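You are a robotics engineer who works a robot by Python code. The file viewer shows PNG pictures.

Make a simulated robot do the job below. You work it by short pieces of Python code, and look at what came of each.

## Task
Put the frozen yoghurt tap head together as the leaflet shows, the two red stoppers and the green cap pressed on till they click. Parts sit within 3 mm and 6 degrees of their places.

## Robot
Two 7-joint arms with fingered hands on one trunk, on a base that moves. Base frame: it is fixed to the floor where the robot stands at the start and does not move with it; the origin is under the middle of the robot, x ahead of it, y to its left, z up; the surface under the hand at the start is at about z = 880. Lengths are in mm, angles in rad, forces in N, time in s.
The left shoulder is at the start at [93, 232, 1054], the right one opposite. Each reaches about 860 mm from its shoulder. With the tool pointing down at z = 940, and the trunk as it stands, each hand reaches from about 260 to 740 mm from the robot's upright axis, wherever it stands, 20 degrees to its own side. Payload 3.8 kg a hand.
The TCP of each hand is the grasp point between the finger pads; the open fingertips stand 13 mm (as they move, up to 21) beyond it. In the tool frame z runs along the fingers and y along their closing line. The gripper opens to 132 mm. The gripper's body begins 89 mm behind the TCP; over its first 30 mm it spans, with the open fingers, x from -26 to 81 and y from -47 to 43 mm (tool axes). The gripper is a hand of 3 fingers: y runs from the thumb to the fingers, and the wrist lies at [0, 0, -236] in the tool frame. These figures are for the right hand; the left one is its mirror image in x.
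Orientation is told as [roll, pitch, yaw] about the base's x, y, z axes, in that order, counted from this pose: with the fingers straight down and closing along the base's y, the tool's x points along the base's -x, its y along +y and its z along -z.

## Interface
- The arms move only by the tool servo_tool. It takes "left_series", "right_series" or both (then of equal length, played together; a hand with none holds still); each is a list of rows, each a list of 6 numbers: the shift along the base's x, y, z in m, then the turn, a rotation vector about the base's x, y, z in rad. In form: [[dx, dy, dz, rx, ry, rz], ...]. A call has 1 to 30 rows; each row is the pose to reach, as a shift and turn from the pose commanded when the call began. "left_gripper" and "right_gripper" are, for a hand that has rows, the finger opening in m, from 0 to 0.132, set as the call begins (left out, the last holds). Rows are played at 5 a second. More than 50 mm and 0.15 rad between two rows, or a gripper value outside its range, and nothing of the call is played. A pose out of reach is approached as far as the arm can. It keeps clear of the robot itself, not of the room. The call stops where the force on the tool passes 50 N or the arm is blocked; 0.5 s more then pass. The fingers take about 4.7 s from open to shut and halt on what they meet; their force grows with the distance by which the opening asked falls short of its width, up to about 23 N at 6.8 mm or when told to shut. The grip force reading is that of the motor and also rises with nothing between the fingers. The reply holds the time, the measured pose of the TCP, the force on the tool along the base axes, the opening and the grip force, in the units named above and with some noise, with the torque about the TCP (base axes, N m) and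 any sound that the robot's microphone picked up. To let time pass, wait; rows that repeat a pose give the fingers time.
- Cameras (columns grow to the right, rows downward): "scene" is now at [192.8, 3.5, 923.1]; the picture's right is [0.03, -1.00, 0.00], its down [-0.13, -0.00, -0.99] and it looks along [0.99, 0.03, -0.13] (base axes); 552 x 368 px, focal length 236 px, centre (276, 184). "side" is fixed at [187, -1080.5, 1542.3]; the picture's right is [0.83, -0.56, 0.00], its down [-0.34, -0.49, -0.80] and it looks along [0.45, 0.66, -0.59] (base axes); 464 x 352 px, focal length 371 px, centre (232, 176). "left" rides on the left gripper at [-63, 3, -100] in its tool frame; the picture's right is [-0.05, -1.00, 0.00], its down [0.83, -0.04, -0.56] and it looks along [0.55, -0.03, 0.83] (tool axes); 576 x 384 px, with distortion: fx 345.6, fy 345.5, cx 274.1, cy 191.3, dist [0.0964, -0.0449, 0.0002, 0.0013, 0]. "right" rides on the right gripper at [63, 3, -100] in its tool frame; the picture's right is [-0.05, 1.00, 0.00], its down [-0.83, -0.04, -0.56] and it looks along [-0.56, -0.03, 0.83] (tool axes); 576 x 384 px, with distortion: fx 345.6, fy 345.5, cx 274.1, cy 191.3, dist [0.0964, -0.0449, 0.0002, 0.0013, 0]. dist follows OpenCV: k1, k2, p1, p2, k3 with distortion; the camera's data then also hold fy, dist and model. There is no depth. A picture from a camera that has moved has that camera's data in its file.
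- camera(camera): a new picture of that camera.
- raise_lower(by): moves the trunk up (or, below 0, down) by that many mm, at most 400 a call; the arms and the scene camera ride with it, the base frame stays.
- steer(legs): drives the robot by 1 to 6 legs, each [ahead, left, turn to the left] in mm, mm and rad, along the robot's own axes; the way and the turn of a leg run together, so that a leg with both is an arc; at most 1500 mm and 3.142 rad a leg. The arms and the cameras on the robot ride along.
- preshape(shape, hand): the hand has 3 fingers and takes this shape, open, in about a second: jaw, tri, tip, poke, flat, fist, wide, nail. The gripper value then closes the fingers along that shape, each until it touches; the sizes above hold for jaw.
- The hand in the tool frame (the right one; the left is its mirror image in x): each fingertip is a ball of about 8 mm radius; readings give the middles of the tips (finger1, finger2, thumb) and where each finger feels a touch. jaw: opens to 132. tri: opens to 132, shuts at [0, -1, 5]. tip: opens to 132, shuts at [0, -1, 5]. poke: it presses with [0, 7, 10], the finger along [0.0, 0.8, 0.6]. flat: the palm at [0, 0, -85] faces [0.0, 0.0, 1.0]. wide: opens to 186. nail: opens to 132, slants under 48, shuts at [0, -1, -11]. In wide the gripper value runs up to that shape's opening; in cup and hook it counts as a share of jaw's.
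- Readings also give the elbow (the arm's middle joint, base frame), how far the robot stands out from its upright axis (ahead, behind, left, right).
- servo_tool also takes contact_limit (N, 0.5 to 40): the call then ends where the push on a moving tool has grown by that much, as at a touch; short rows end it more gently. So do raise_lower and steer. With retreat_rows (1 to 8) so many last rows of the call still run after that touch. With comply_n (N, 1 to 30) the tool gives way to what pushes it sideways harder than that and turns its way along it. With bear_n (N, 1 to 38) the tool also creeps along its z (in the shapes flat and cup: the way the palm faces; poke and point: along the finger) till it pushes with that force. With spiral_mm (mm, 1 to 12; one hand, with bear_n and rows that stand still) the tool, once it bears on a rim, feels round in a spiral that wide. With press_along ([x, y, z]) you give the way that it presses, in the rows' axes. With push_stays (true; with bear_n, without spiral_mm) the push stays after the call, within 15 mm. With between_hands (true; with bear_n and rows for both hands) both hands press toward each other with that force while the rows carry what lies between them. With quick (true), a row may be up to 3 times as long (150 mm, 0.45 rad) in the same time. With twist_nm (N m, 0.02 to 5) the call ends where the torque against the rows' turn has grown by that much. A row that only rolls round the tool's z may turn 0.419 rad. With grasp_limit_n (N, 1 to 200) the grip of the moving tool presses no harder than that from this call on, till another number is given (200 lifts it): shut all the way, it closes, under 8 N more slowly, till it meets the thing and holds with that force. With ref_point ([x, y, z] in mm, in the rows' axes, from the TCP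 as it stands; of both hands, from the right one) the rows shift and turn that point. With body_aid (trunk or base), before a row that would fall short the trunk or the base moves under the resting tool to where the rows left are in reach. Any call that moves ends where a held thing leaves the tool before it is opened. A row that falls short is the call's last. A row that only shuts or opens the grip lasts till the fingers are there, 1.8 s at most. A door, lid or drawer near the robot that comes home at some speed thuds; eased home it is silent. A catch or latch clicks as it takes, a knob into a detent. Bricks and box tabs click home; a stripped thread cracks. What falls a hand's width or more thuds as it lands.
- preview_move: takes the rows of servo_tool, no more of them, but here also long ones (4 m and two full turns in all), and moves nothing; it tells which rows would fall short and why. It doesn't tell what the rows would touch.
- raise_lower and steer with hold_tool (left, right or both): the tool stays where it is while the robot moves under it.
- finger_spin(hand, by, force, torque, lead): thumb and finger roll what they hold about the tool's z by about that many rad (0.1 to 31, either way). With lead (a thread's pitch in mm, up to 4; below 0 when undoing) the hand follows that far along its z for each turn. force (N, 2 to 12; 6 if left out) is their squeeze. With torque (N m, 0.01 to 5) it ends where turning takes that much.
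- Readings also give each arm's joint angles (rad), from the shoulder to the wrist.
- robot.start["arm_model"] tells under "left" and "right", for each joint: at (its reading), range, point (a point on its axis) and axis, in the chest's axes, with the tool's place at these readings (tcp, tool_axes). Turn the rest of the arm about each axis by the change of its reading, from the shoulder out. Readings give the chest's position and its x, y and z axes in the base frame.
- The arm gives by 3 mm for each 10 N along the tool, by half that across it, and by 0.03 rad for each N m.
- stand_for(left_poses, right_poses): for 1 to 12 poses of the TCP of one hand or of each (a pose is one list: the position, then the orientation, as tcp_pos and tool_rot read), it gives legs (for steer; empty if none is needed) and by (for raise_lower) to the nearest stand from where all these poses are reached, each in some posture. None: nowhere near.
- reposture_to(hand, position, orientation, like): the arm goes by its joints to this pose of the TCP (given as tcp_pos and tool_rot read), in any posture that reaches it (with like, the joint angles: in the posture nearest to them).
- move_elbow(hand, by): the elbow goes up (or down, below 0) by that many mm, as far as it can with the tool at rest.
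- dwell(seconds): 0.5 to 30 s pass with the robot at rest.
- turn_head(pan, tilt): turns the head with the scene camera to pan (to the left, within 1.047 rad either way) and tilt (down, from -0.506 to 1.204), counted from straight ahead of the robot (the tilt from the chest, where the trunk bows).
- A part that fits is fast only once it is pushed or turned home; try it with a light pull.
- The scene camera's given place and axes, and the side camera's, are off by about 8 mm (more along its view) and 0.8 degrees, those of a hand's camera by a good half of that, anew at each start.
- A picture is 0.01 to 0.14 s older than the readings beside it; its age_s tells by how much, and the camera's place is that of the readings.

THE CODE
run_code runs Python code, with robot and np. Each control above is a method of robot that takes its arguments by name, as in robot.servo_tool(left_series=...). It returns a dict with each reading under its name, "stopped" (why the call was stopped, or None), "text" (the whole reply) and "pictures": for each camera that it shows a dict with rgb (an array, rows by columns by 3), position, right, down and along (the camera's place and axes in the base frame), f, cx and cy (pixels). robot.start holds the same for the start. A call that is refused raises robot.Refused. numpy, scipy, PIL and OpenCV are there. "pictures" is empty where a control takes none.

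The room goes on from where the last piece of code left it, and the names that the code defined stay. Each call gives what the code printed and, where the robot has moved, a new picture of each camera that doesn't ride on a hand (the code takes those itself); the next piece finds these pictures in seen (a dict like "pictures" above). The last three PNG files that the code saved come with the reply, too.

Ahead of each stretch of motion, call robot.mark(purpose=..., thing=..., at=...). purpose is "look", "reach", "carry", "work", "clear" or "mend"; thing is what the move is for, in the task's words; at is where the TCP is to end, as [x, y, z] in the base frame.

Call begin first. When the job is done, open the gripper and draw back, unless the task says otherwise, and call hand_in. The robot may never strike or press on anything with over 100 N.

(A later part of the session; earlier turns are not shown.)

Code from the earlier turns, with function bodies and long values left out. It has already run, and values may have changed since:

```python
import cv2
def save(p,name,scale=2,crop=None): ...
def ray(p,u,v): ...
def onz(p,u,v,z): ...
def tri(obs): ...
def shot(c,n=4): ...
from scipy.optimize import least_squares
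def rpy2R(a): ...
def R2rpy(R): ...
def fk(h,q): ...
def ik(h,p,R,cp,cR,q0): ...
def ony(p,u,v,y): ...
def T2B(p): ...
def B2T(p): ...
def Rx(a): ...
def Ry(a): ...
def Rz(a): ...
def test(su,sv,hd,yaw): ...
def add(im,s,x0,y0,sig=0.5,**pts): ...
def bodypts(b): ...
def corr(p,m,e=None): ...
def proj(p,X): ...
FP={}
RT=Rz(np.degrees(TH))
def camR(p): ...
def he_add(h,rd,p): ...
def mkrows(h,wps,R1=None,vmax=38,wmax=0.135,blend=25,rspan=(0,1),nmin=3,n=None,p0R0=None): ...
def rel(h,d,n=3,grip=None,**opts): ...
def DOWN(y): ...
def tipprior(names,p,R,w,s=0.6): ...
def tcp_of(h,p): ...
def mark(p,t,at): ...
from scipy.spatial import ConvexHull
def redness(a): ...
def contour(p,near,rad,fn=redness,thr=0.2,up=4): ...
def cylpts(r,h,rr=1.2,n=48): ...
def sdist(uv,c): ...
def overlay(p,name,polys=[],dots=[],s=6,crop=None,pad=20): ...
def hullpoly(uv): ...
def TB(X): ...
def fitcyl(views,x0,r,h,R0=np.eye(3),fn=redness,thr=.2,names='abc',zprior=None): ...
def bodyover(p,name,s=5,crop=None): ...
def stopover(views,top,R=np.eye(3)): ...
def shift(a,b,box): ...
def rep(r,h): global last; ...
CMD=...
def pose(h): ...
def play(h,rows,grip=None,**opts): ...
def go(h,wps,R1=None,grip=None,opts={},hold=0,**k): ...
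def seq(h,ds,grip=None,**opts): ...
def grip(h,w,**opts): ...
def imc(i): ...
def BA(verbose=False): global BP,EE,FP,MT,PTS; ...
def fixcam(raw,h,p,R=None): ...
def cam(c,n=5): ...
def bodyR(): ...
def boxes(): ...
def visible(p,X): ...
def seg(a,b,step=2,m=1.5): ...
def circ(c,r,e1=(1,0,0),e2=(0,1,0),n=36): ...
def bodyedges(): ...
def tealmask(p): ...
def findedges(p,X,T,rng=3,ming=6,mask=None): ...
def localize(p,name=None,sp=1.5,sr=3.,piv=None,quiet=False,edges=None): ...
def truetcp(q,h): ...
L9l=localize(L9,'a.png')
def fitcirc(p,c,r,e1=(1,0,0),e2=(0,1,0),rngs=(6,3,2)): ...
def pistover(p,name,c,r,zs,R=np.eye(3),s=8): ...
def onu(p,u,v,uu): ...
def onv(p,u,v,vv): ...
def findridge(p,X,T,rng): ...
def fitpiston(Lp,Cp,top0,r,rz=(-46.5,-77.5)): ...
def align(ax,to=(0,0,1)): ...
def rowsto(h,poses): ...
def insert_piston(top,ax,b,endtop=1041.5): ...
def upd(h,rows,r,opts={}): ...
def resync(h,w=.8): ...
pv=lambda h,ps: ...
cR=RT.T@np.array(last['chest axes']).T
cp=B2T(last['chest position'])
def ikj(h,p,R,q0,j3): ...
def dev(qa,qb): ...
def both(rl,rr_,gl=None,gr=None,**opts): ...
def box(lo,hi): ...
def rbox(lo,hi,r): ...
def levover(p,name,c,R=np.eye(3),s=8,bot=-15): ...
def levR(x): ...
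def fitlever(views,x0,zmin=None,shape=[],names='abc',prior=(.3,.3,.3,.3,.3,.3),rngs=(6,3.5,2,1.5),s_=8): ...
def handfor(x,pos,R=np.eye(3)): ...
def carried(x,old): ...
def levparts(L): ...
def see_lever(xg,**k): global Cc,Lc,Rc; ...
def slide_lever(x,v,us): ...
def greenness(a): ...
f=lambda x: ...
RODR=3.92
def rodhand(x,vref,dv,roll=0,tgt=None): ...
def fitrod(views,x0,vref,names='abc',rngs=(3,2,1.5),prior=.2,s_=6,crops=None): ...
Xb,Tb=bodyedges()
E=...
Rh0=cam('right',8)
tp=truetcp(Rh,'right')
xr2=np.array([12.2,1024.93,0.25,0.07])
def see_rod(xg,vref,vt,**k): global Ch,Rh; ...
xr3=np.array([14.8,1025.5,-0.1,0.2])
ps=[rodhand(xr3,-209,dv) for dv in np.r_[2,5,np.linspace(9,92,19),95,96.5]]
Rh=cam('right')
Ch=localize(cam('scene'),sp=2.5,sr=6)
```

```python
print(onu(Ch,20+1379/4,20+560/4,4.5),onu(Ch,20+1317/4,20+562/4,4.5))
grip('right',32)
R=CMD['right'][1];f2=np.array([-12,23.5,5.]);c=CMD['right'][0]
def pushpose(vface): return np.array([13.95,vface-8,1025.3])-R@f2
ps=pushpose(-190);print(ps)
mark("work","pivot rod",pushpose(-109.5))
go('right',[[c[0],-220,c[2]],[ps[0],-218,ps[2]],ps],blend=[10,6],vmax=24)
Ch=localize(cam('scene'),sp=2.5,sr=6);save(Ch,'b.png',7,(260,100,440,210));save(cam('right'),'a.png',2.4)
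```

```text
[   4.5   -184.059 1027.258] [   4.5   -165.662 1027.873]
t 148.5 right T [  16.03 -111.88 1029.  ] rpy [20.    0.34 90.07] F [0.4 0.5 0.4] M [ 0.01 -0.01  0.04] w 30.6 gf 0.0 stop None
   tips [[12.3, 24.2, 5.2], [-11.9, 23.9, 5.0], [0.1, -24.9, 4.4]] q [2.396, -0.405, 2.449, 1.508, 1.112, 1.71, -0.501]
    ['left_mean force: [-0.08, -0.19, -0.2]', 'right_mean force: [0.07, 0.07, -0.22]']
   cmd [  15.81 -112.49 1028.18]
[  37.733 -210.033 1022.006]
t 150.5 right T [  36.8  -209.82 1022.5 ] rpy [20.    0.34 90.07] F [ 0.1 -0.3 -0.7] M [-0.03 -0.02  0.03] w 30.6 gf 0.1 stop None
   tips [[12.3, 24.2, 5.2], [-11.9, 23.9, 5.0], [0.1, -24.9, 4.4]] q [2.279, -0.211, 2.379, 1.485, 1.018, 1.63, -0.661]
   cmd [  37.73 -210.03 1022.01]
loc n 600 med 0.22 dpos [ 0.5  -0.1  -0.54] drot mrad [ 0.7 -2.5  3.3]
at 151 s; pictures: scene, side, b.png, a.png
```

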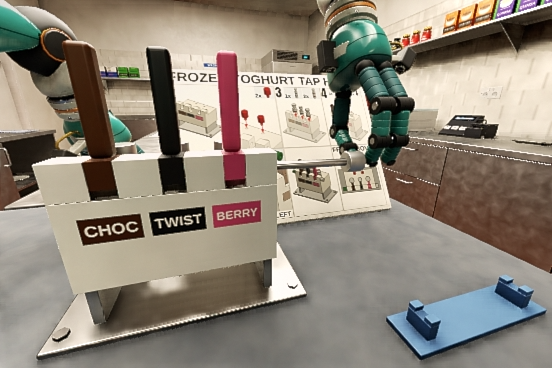

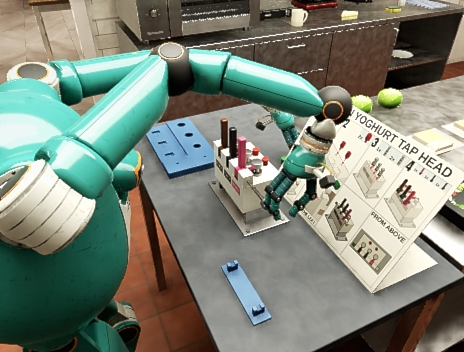

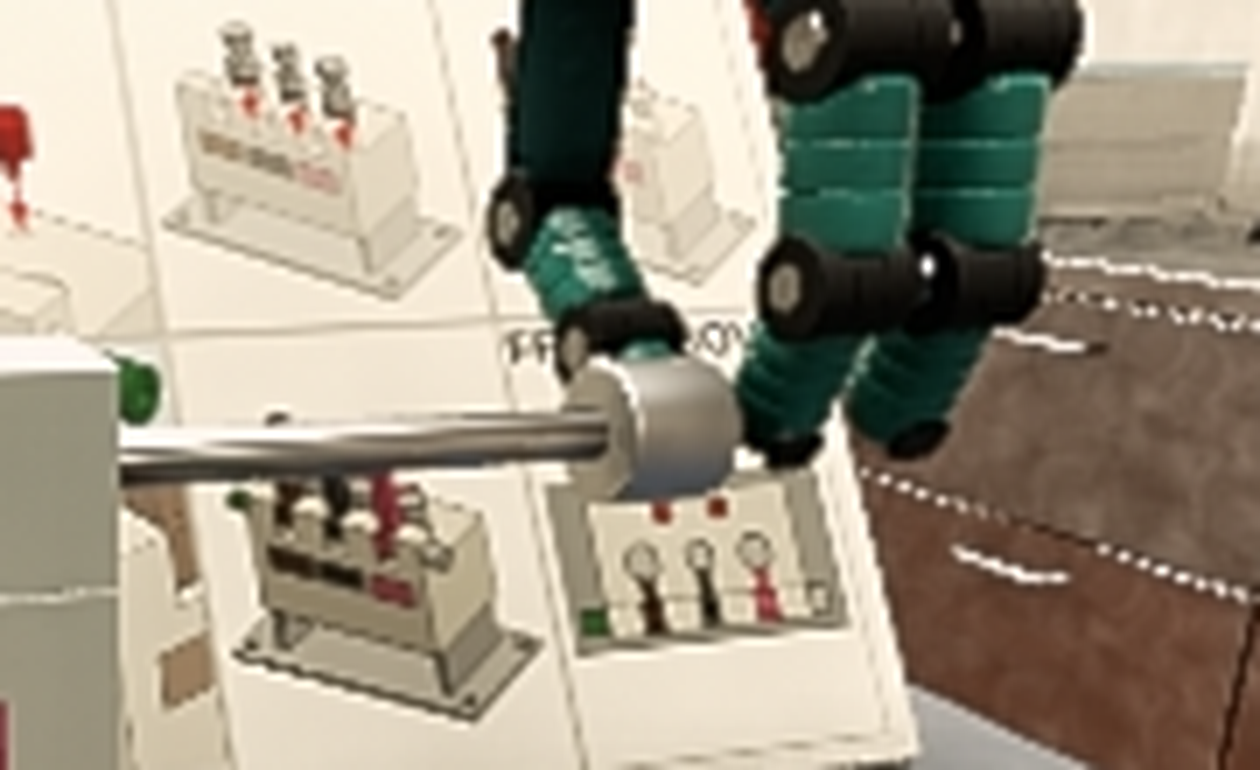

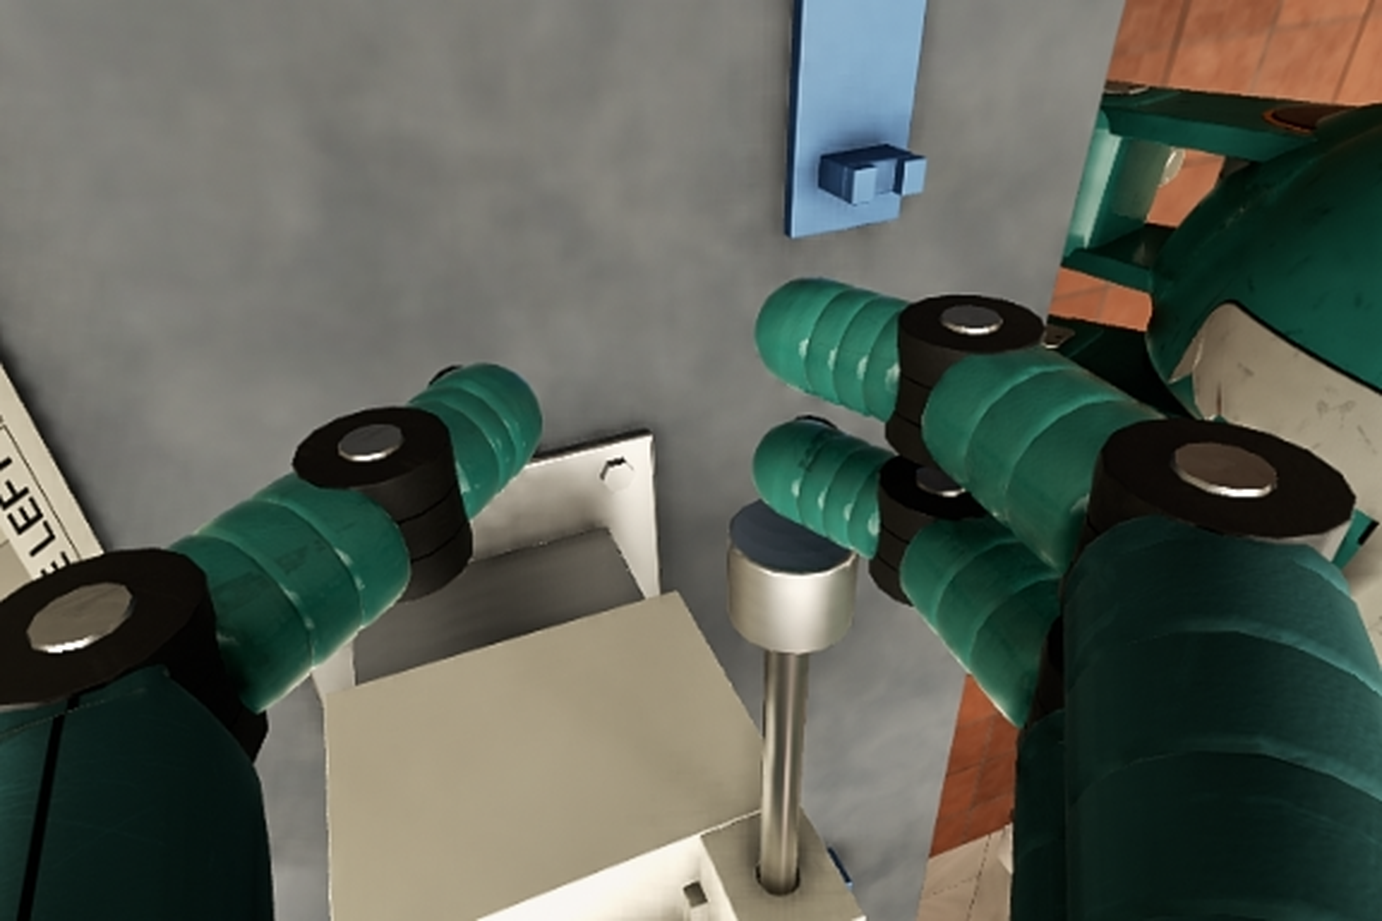

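```python
vs=np.r_[-187.5,-184.5,np.linspace(-180.5,-113,16),-110,-108,-106.7,-105.7]
play('right',rowsto('right',[(pushpose(v)+[0,0,-.5],R) for v in vs]),contact_limit=5)
Ch=localize(cam('scene'),sp=2.5,sr=6);save(Ch,'b.png',4,(0,20,360,260));save(cam('right'),'a.png',2.4)
```

```text
t 155.3 right T [  38.15 -125.93 1021.4 ] rpy [19.82  0.34 90.01] F [ 0.3 -0.5 -0.4] M [-0.01 -0.02  0.01] w 31.2 gf 0.1 stop None
   tips [[12.3, 24.2, 5.2], [-11.9, 23.9, 5.0], [0.1, -24.9, 4.4]] q [2.344, -0.335, 2.445, 1.421, 1.086, 1.688, -0.48]
    ['right_touch: [-, [-18.9, 28.1, 2.9], -]']
   cmd [  37.73 -125.73 1021.51]
loc n 604 med 0.22 dpos [ 0.55 -0.21 -0.56] drot mrad [ 0.6 -2.2  3.9]
at 155 s; pictures: scene, side, b.png, a.png
```

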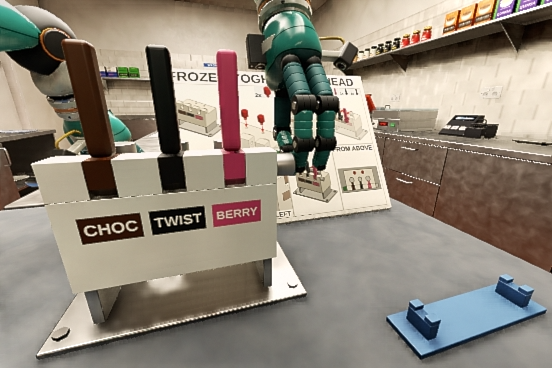

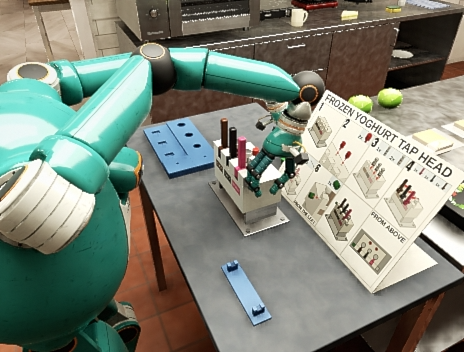

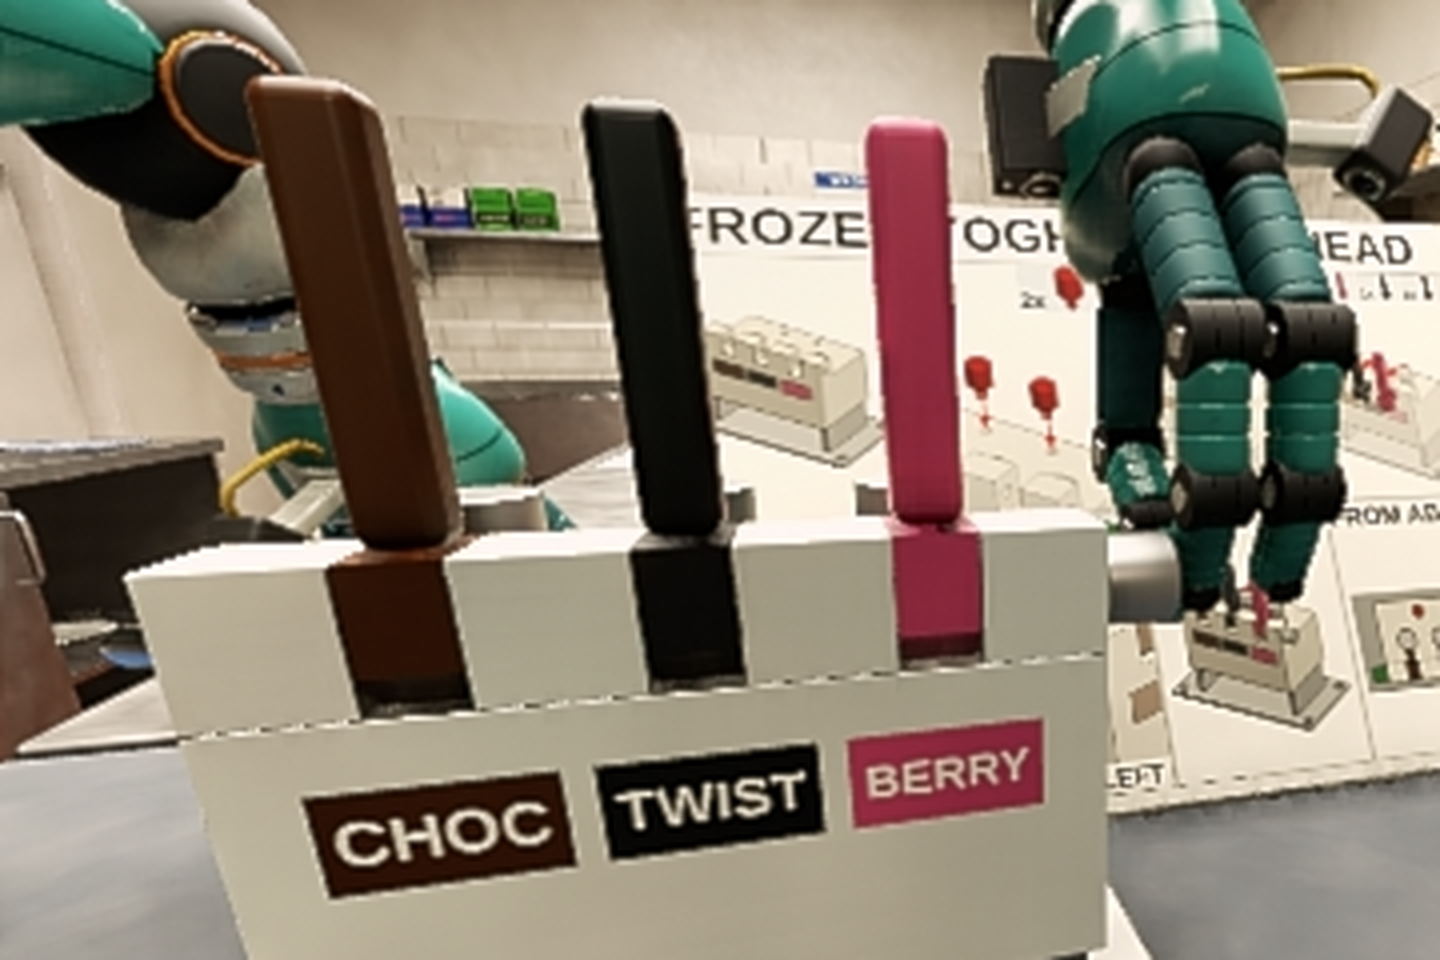

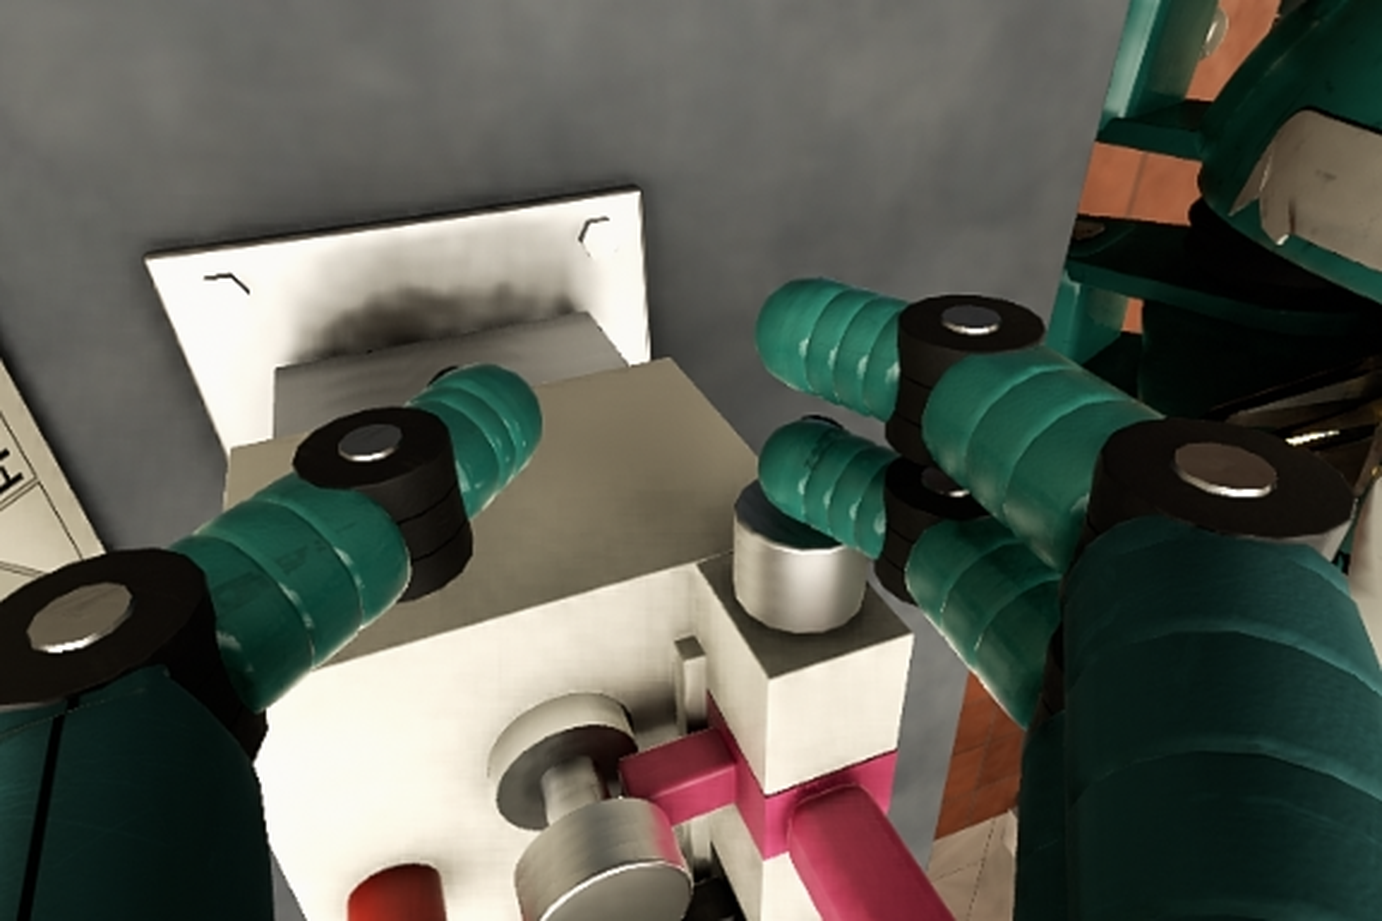

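```python
seq('right',[(0,.8,0),(0,1.6,0),(0,2.2,0),(0,2.2,0)],contact_limit=5)
Rh=localize(cam('right'));Ch=localize(cam('scene'),sp=2.5,sr=6)
hp=lambda v,r=10:proj(Rh,TB(circ(np.array([13.9,v,1025.0]),r,(1,0,0),(0,0,1),48)[0]))
overlay(Rh,'a.png',[hp(-88.45),hp(-106.45),proj(Rh,[PTS[k] for k in('ef7','eF7','eB7','eb7')])],s=9)
Lg=cam('left',8)
c_,k_=contour(Lg,T2B([248,117,901]),45,greenness,.09);c_=c_[c_[:,1]>1.5]
for H in (20,22,24):
    f=lambda x:sdist(proj(Lg,TB(cylpts(x[2],H,1.5)+[x[0],x[1],879.7+H])),c_)
    s=least_squares(f,[248,117,10],loss='soft_l1',f_scale=.5);print(H,s.x,s.fun.std())
save(Lg,'b.png',10,(210,0,310,70))
for p,rad in [(imc('R0'),16),(imc('R1'),14),(L9l,26)]:
    c2=contour(p,FP['cap']-[0,0,10],rad,greenness,.09)[0]
    f=lambda x:sdist(proj(p,TB(cylpts(x[3],x[2]-879.7,1.2)+x[:3])),c2)
    s=least_squares(f,np.r_[B2T(FP['cap']),10],loss='soft_l1',f_scale=.5);print('cap',s.x,s.fun.std())
```

```text
t 156.3 right T [  38.86 -124.7  1022.3 ] rpy [19.82  0.34 90.01] F [ 0.5 -2.1  0.5] M [0.02 0.01 0.07] w 30.8 gf 0.1 stop None
   tips [[12.3, 24.2, 5.2], [-11.9, 23.9, 5.0], [0.1, -24.9, 4.4]] q [2.346, -0.337, 2.445, 1.419, 1.087, 1.689, -0.478]
    ['right_touch: [-, [-17.0, 26.7, 2.0], -]']
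   cmd [  37.73 -123.53 1021.51]
loc n 138 med 0.2 dpos [-0.62 -1.05 -0.49] drot mrad [-0.6 -3.3  3.4]
loc n 607 med 0.23 dpos [ 0.53 -0.22 -0.58] drot mrad [ 1.  -2.4  4. ]
20 [248.716 116.798  10.013] 0.183347715861479
22 [247.515 117.322   9.804] 0.18335995779037595
24 [246.314 117.847   9.596] 0.18341847807994335
cap [302.679 103.856 894.324   9.598] 1.1784045248961301
cap [303.991 103.918 897.007   9.866] 0.2132427463123992
cap [303.729 104.471 899.752   9.763] 0.2775717510456467
at 156 s; pictures: scene, side, a.png, b.png
```

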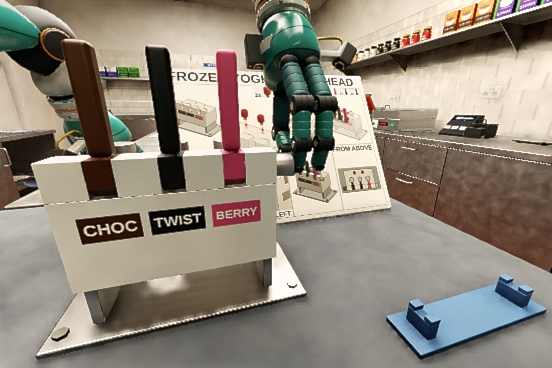

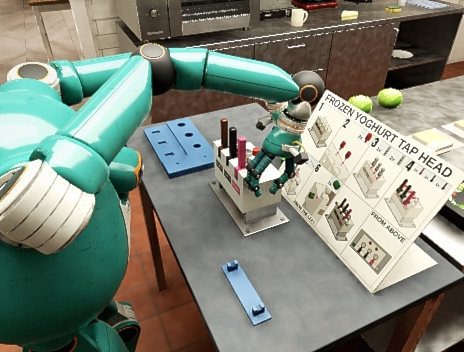

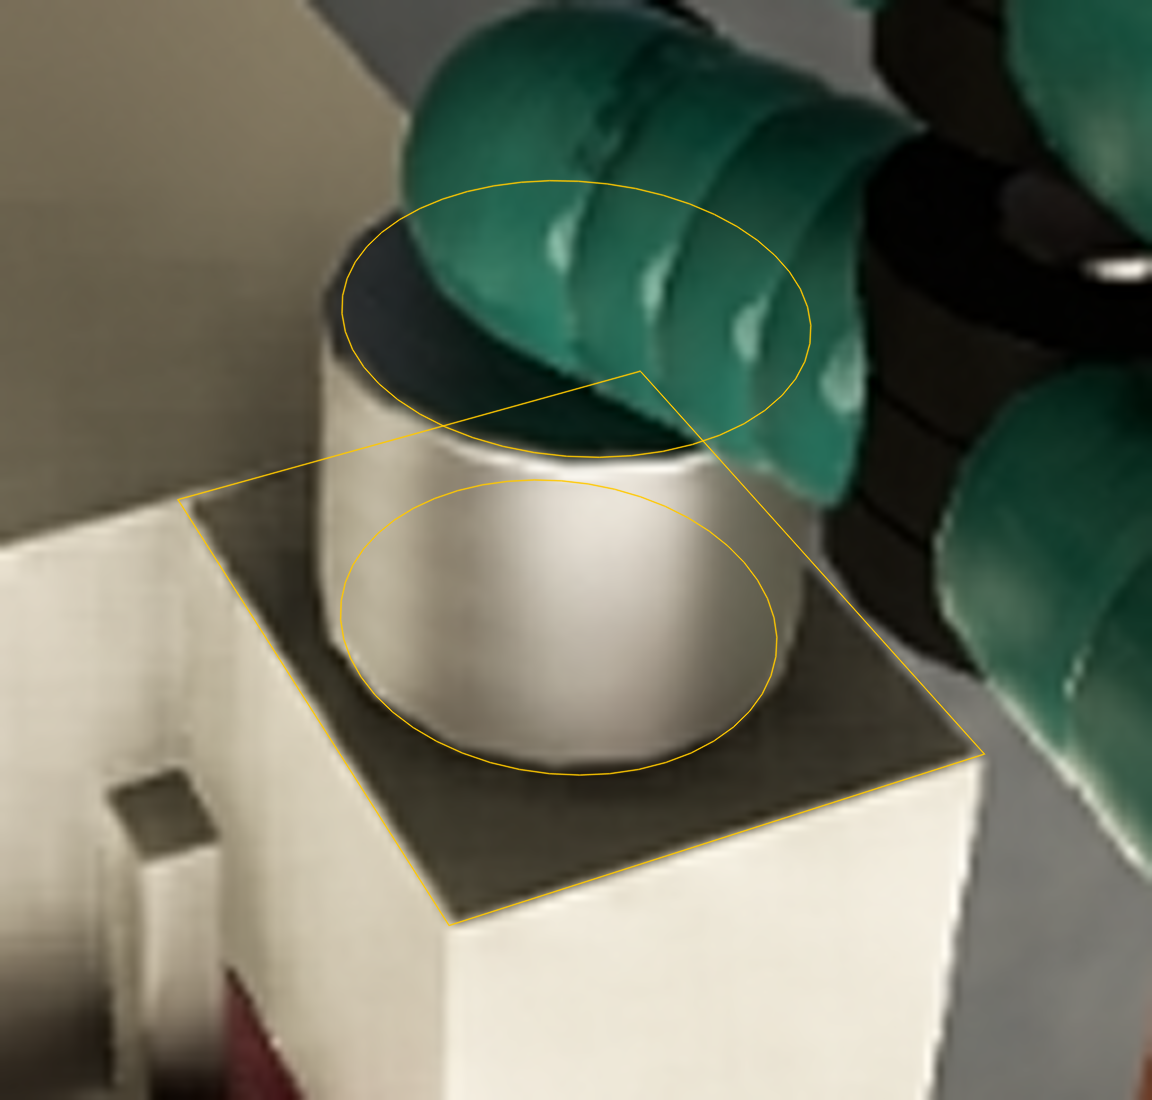

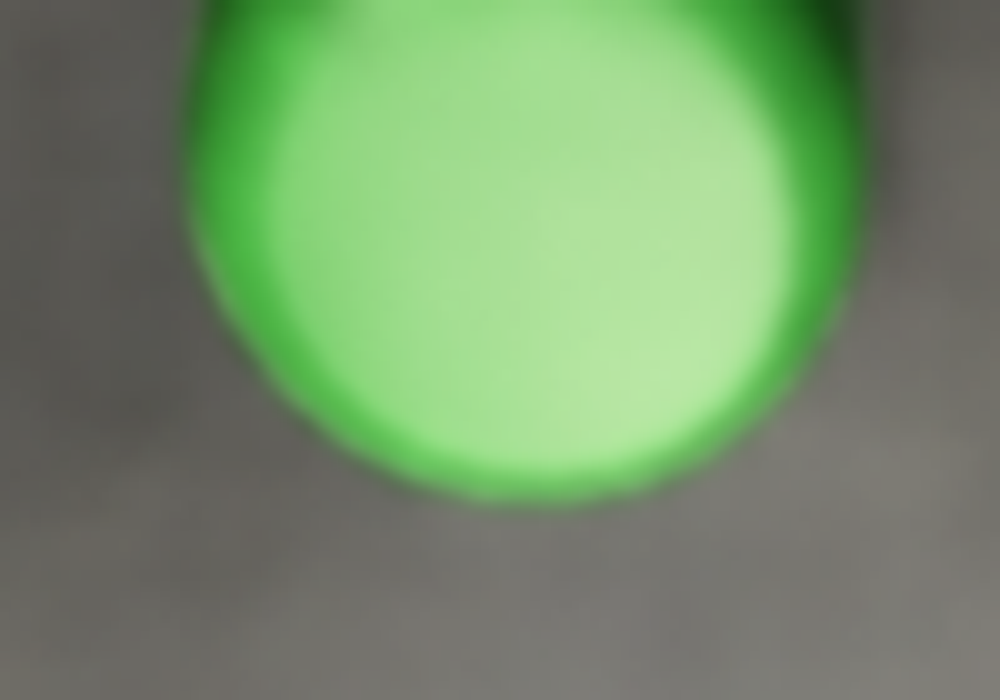

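```python
RC=Rz(-14)@Ry(-10)@DOWN(-180)
capc=np.array([248.7,116.8,892.8]);pc=capc-RC@[0.6,2.0,4.5]
RP=Rx(-80)@DOWN(-90)
q=np.array(last['left_joint angles'])
for p,R_ in [(pc,RC),(pc+[-15,10,50],RC),([14,140,1028],RP),([14,105,1028],RP)]:
    q,e,pts=ik('left',p,R_,cp,cR,q);print(round(e,1),q.round(2),pts[[3,5]].round().tolist())
pv('left',[(pc+[-2,0,22],RC),(pc,RC),(pc+[-15,10,50],RC),([60,190,1040],RP),([14,135,1028],RP),([14,105,1028],RP)])
```

```text
0.0 [ 1.58  0.49 -1.38  0.76  1.55 -1.27 -1.22] [[-55.0, 265.0, 1169.0], [208.0, 129.0, 1130.0]]
0.0 [ 1.64  0.61 -1.36  0.95  1.57 -1.34 -1.14] [[-59.0, 299.0, 1199.0], [193.0, 139.0, 1180.0]]
0.0 [ 0.58  1.07 -0.42  1.78  2.45 -1.06  0.24] [[-254.0, 504.0, 1046.0], [14.0, 373.0, 1069.0]]
0.0 [ 0.62  1.03 -0.48  1.82  2.4  -0.98  0.29] [[-240.0, 493.0, 1040.0], [14.0, 338.0, 1069.0]]
every row is in reach
left fingertips at the last pose, as now bent (base frame): [[655.0, -359.0, 1039.0], [655.0, -356.0, 1015.0], [603.0, -348.0, 1027.0]]
at 156 s; pictures: scene, side
```

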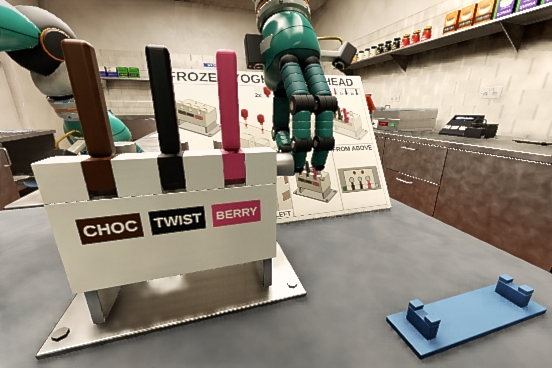

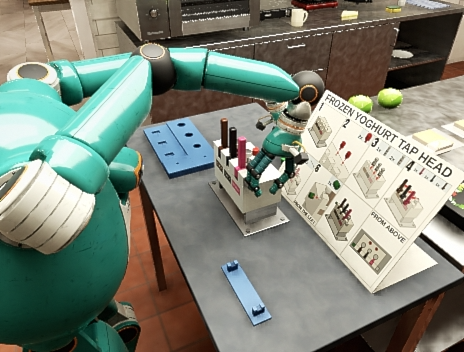

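```python
RC=Rz(-14)@Ry(-7)@DOWN(-180)
capc=np.array([248.7,116.8,893.0]);pc=capc-RC@[0.6,2.0,4.5]
mark("reach","green cap",pc)
robot.turn_head(pan=0.2,tilt=0.3)
go('left',[pc+[-2,0,30],pc],RC,blend=[18],vmax=16,rspan=(0,.7))
rep(last,'right')
Lg=cam('left',8)
c_,k_=contour(Lg,T2B(capc),65,greenness,.16) if False else (None,None)
save(Lg,'a.png',6,(190,90,380,260))
def capover(views,top,R=np.eye(3),names='abc'):
    for p,n in zip(views,names):
        A=TB(cylpts(10,20,1.5)@R.T+top);overlay(p,n+'.png',[hullpoly(proj(p,A)),proj(p,A[6*48:7*48])],s=9,pad=22)
capover([Lg],np.array([248.7,116.8,899.7]),names='b')
```

```text
t 159.2 left T [247.41 118.94 898.4 ] rpy [  0.11   7.51 165.81] F [-0.5 -0.9  0. ] M [ 0.   -0.01  0.02] w 34.6 gf 0.0 stop None
   tips [[-12.5, 26.2, 5.3], [11.5, 25.6, 5.8], [-0.6, -26.6, 4.7]] q [1.599, 0.436, -1.361, 0.644, 1.574, -1.323, -1.293]
    ['right_touch: [-, [-17.5, 26.5, 2.0], -]']
   cmd [248.07 119.02 897.39]
t 159.2 right T [  39.05 -124.57 1022.2 ] rpy [19.94  0.23 90.24] F [-0.1 -3.7 -0.9] M [ 0.03 -0.01  0.12] w 31.2 gf 0.0 stop None
   tips [[12.3, 24.2, 5.2], [-11.9, 23.9, 5.0], [0.1, -24.9, 4.4]] q [2.346, -0.337, 2.445, 1.417, 1.087, 1.689, -0.478]
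    ['right_touch: [-, [-17.5, 26.5, 2.0], -]']
at 159 s; pictures: scene, side, a.png, b.png
```

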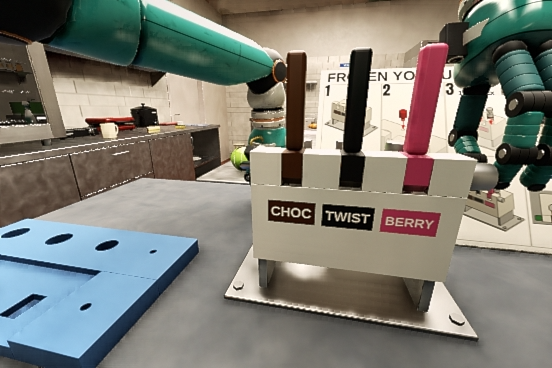

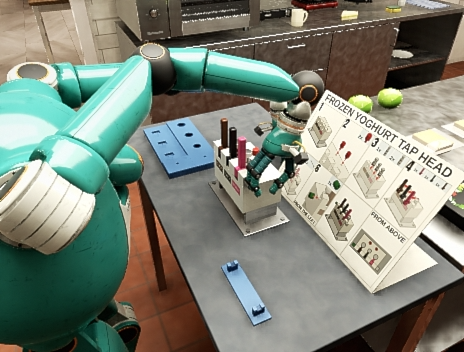

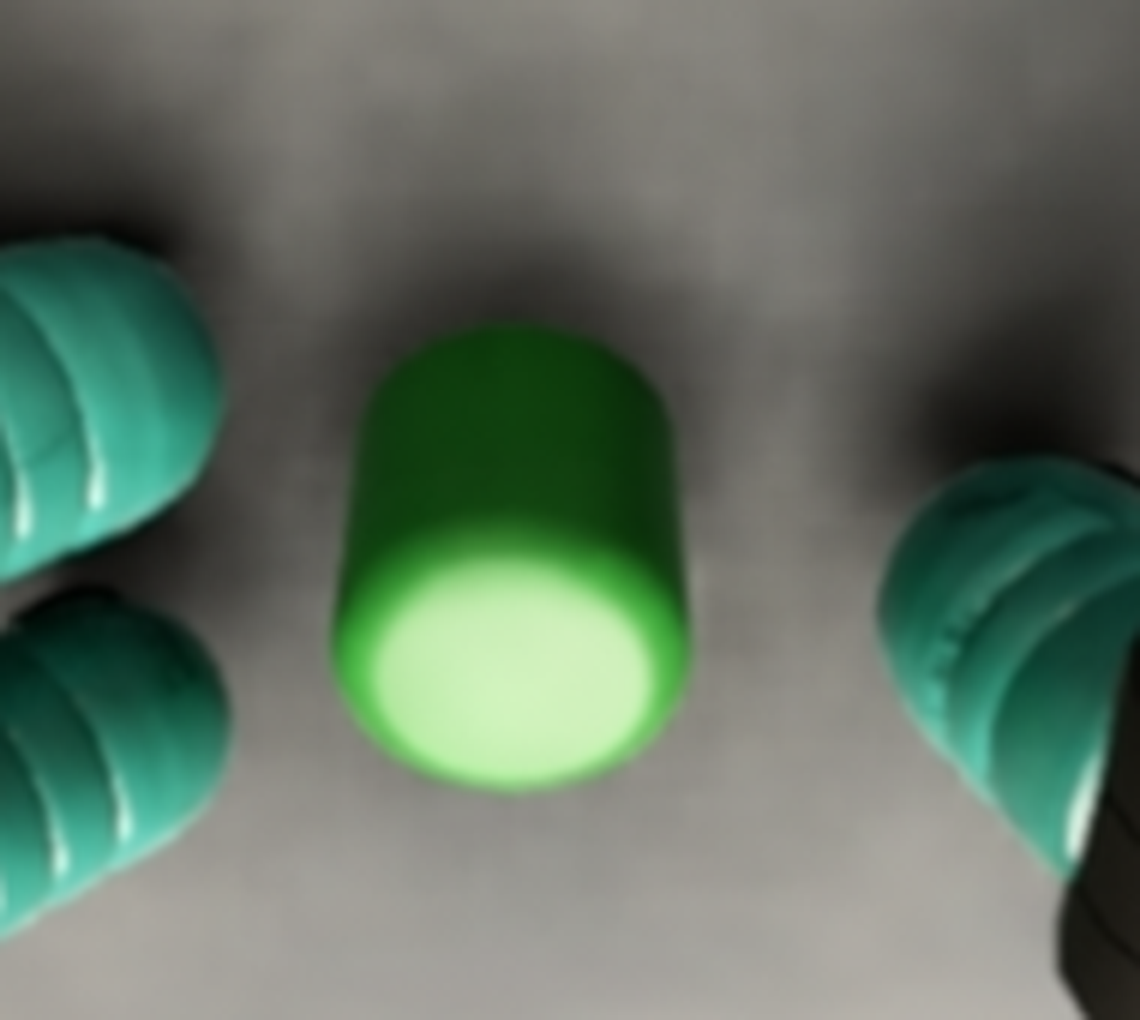

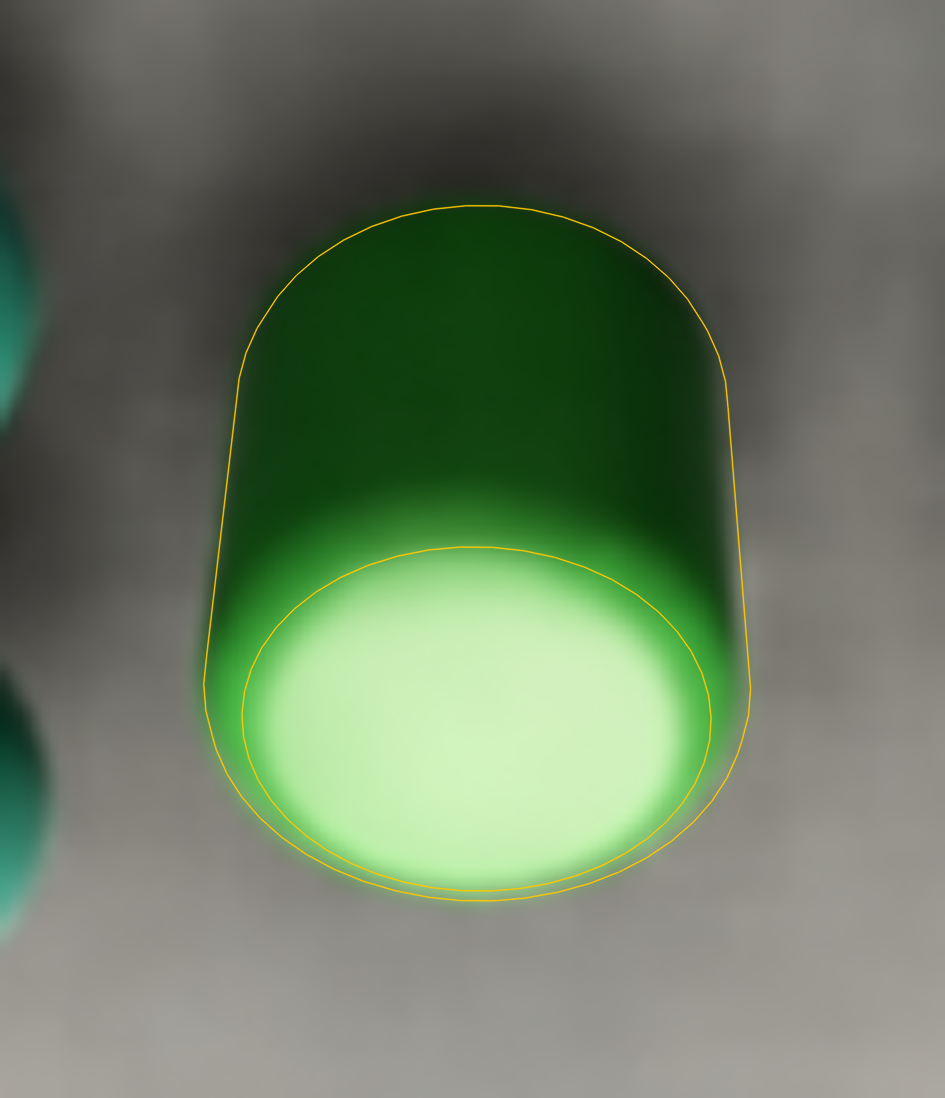

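```python
def capness(a): a=a.astype(float);return (a[...,1]-np.maximum(a[...,0],a[...,2])-1.0*np.maximum(0,a[...,2]-a[...,0]))/(a.sum(-1)+30)
def tealonly(p):
    a=p['rgb'].astype(float);m=((a[...,1]>a[...,0]*1.3+4)&(a[...,2]>a[...,0]*1.25+4)&(a[...,1]>a[...,2]*.95)).astype(np.uint8)
    return cv2.dilate(cv2.morphologyEx(m,cv2.MORPH_CLOSE,np.ones((5,5))),np.ones((3,3)))>0
CAP=dict(r=9.9,h=20.,rr=2.)
def cappts(C):
    a=np.linspace(0,2*np.pi,64,endpoint=False);o=[]
    for q,z in [(C['r']-C['rr']+C['rr']*np.cos(t),-C['rr']+C['rr']*np.sin(t)) for t in np.linspace(np.pi/2,0,5)]+[(C['r'],-C['h']+.4),(C['r']-.4,-C['h'])]:
        o.append(np.c_[q*np.cos(a),q*np.sin(a),np.full(64,z)])
    return np.concatenate(o)
def fitcap(views,top,R0,shape=[],prior=(.2,.2,.2,.1,.1),names='abc',rngs=(5,3,2,1.5)):
    x=np.r_[top,0,0,[CAP[k] for k in shape]].astype(float);x00=x.copy()
    P=lambda x:TB(cappts({**CAP,**dict(zip(shape,x[5:]))})@(R0@Rx(x[3])@Ry(x[4])).T+x[:3])
    for rng in rngs:
        A=P(x);M=[]
        for p,sel in views:
            uv=proj(p,A);vs=ConvexHull(uv).vertices;I=[]
            for a,b in zip(vs,np.roll(vs,-1)):
                n=max(1,int(np.linalg.norm(uv[a]-uv[b])/1.5));I+=[(a,b,(i+.5)/n) for i in range(n)]
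            I=np.array(I);a,b,t=I[:,0].astype(int),I[:,1].astype(int),I[:,2:]
            X=A[a]*(1-t)+A[b]*t;T=A[b]-A[a];T/=np.linalg.norm(T,axis=1)[:,None]
            c,n,ok=findedges(p,X,T,rng,ming=3);d=proj(p,X)-(uv.min(0)+uv.max(0))/2;ang=np.degrees(np.arctan2(-d[:,1],d[:,0]))%360
            ok&=np.any([((ang-lo)%360)<=((hi-lo)%360 or 360) for lo,hi in sel],0);M.append((p,a[ok],b[ok],t[ok],c[ok],n[ok]))
        def f(x):
            A=P(x);return np.concatenate([((proj(p,A[a]*(1-t)+A[b]*t)-c)*n).sum(1) for p,a,b,t,c,n in M]+[(x[:5]-x00[:5])*prior])
        s=least_squares(f,x,loss='cauchy',f_scale=rng/4);x=s.x
    A=P(x)
    for (p,a,b,t,c,n),nm in zip(M,names): overlay(p,nm+'.png',[hullpoly(proj(p,A)),proj(p,A[:64])],[c],s=12,pad=22)
    R=R0@Rx(x[3])@Ry(x[4]);print('cap',x.round(2),'mouth',(x[:3]-CAP['h']*R[:,2]).round(2),'axis',R[:,2].round(3),np.median(np.abs(s.fun)).round(2),len(s.fun))
    CAP.update(zip(shape,x[5:]));return x[:3],R
ct,cRm=fitcap([(Lg,[(0,360)])],[248.7,116.8,899.7],np.eye(3),shape=['r','h'],prior=(.1,.1,20,20,20))
grip('left',0,grasp_limit_n=15)
Lh=cam('left',8);save(Lh,'b.png',6,(190,90,380,260))
```

```text
cap [248.14 116.66 899.7    0.    -0.     9.79  19.29] mouth [248.14 116.66 879.7 ] axis [-0. -0.  1.] 0.13 107
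t 161.1 left T [247.38 118.53 898.7 ] rpy [  0.11   7.51 165.93] F [-0.9 -0.7  0.7] M [-0.01  0.02 -0.03] w 8.8 gf 10.6 stop None
   tips [[-12.0, 12.9, 5.0], [12.3, 13.4, 5.7], [-0.2, -13.2, 4.3]] q [1.599, 0.438, -1.361, 0.648, 1.573, -1.323, -1.292]
    ['left_mean force: [0.11, -0.03, 0.0]', 'left_touch: [[-6.9, 9.2, 4.3], [7.9, 9.9, 6.2], [-0.1, -6.7, 5.3]]', 'right_mean force: [-0.63, -2.9, -0.17]', 'right_touch: [-, [-18.0, 26.8, 1.4], -]']
   cmd [248.07 119.02 897.39]
at 161 s; pictures: scene, side, a.png, b.png
```

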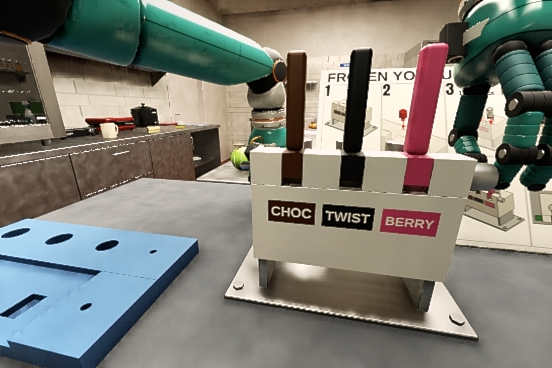

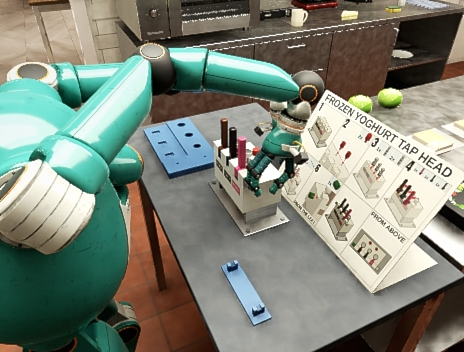

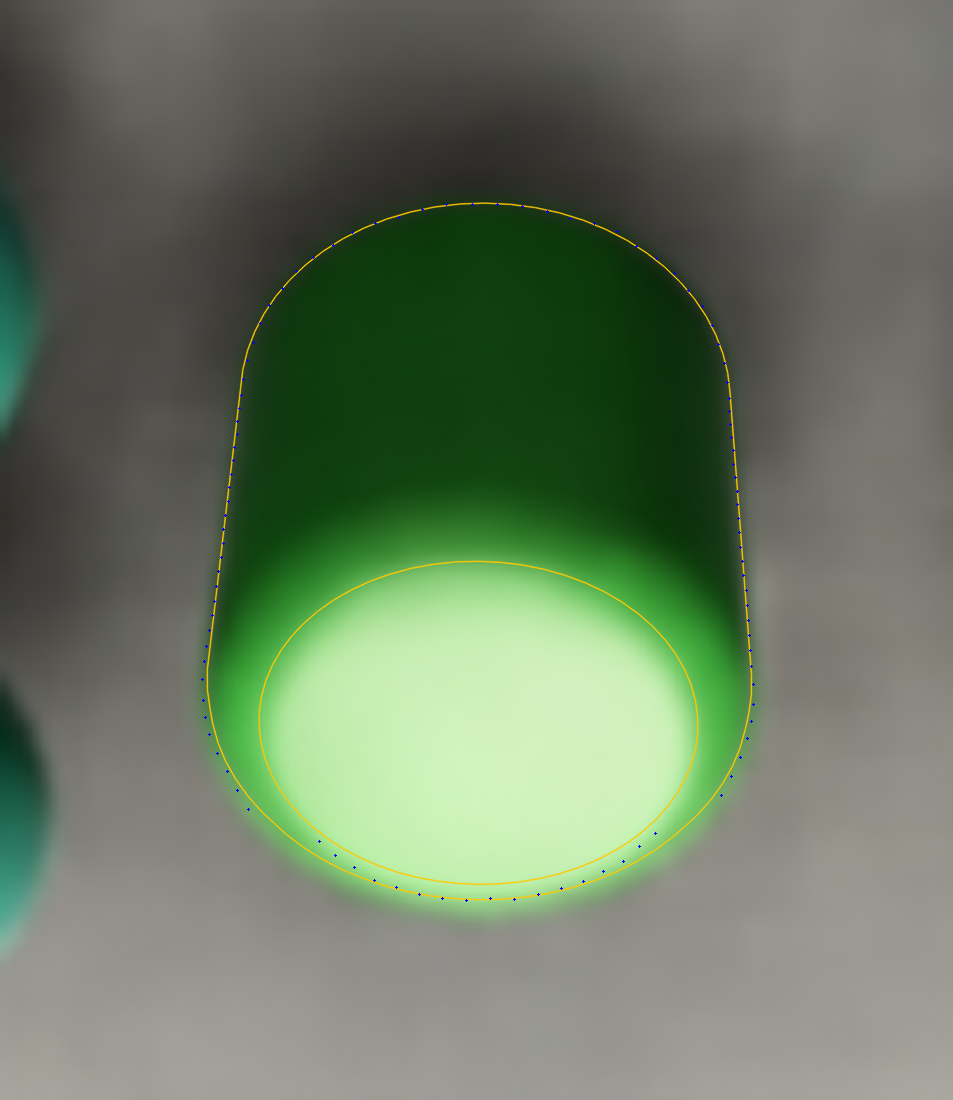

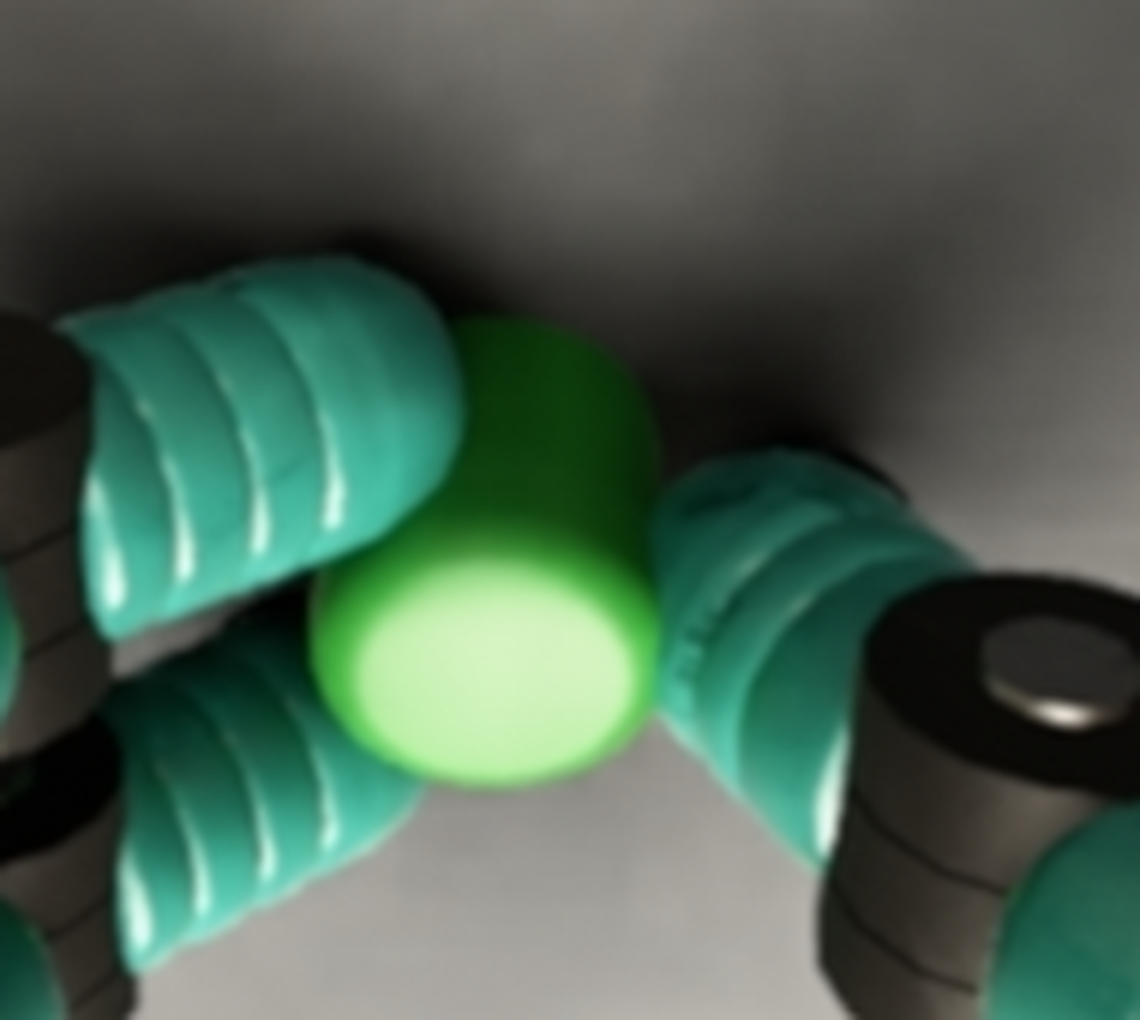

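```python
CAP.update(r=9.9,h=20.)
p0,R0=pose('left');ct=np.array([248.3,116.65,899.9])+1.1*R0[:,1]
tin=R0.T@(ct-p0);Rin=R0.T
RP=Rx(-83)@DOWN(-90);print((RP@Rin)[:,2])
pp=np.array([14.3,111+20,1025.3])-RP@tin;print(pp)
rows=mkrows('left',[p0+[-8,8,100],[pp[0]+25,205,pp[2]+5],pp],RP,blend=[70,55],rspan=(.15,.9))
t=robot.preview_move(left_series=rows)['text'];print(len(rows),t)
if t.startswith('every'):
    mark("carry","green cap",pp-[0,23,0])
    play('left',rows);rep(last,'right')
    Li0=cam('left',8);Ci=localize(cam('scene',8),sp=2.5,sr=6);Li=localize(Li0,'c.png')
    save(Li,'a.png',2.4);save(Ci,'b.png',10,(160,120,280,210))
```

```text
[-0.  1.  0.]
[  10.958  128.493 1026.092]
30 every row is in reach
left fingertips at the last pose, as now bent (base frame): [[643.0, -332.0, 1038.0], [644.0, -331.0, 1014.0], [618.0, -326.0, 1026.0]]
t 167.3 left T [  10.54  128.01 1026.2 ] rpy [  0.52 -82.85 -90.41] F [ 0.1 -0.6 -0.9] M [ 0.    0.   -0.02] w 8.1 gf 14.8 stop None
   tips [[-12.0, 12.9, 5.0], [12.3, 13.4, 5.7], [-0.2, -13.2, 4.3]] q [0.564, 1.052, -0.44, 1.789, 2.489, -1.023, 0.195]
    ['left_touch: [[-7.0, 10.2, 5.9], [7.6, 9.6, 5.4], [-0.6, -6.8, 5.1]]', 'right_touch: [-, [-17.8, 26.3, 2.4], -]']
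   cmd [  10.96  128.49 1026.09]
t 167.3 right T [  39.26 -124.64 1022.6 ] rpy [20.    0.23 90.24] F [ 0.1 -2.8  1. ] M [0.04 0.04 0.07] w 30.5 gf 0.0 stop None
   tips [[12.3, 24.2, 5.2], [-12.1, 23.1, 6.2], [0.1, -24.9, 4.4]] q [2.339, -0.335, 2.447, 1.414, 1.087, 1.689, -0.475]
    ['left_touch: [[-7.0, 10.2, 5.9], [7.6, 9.6, 5.4], [-0.6, -6.8, 5.1]]', 'right_touch: [-, [-17.8, 26.3, 2.4], -]']
loc n 597 med 0.24 dpos [ 0.23  0.47 -0.53] drot mrad [-0.8 -2.7 -1.2]
loc n 216 med 0.22 dpos [-0.42 -1.19  0.54] drot mrad [ 3.5 -4.7  2.5]
at 167 s; pictures: scene, side, c.png, a.png, b.png
```

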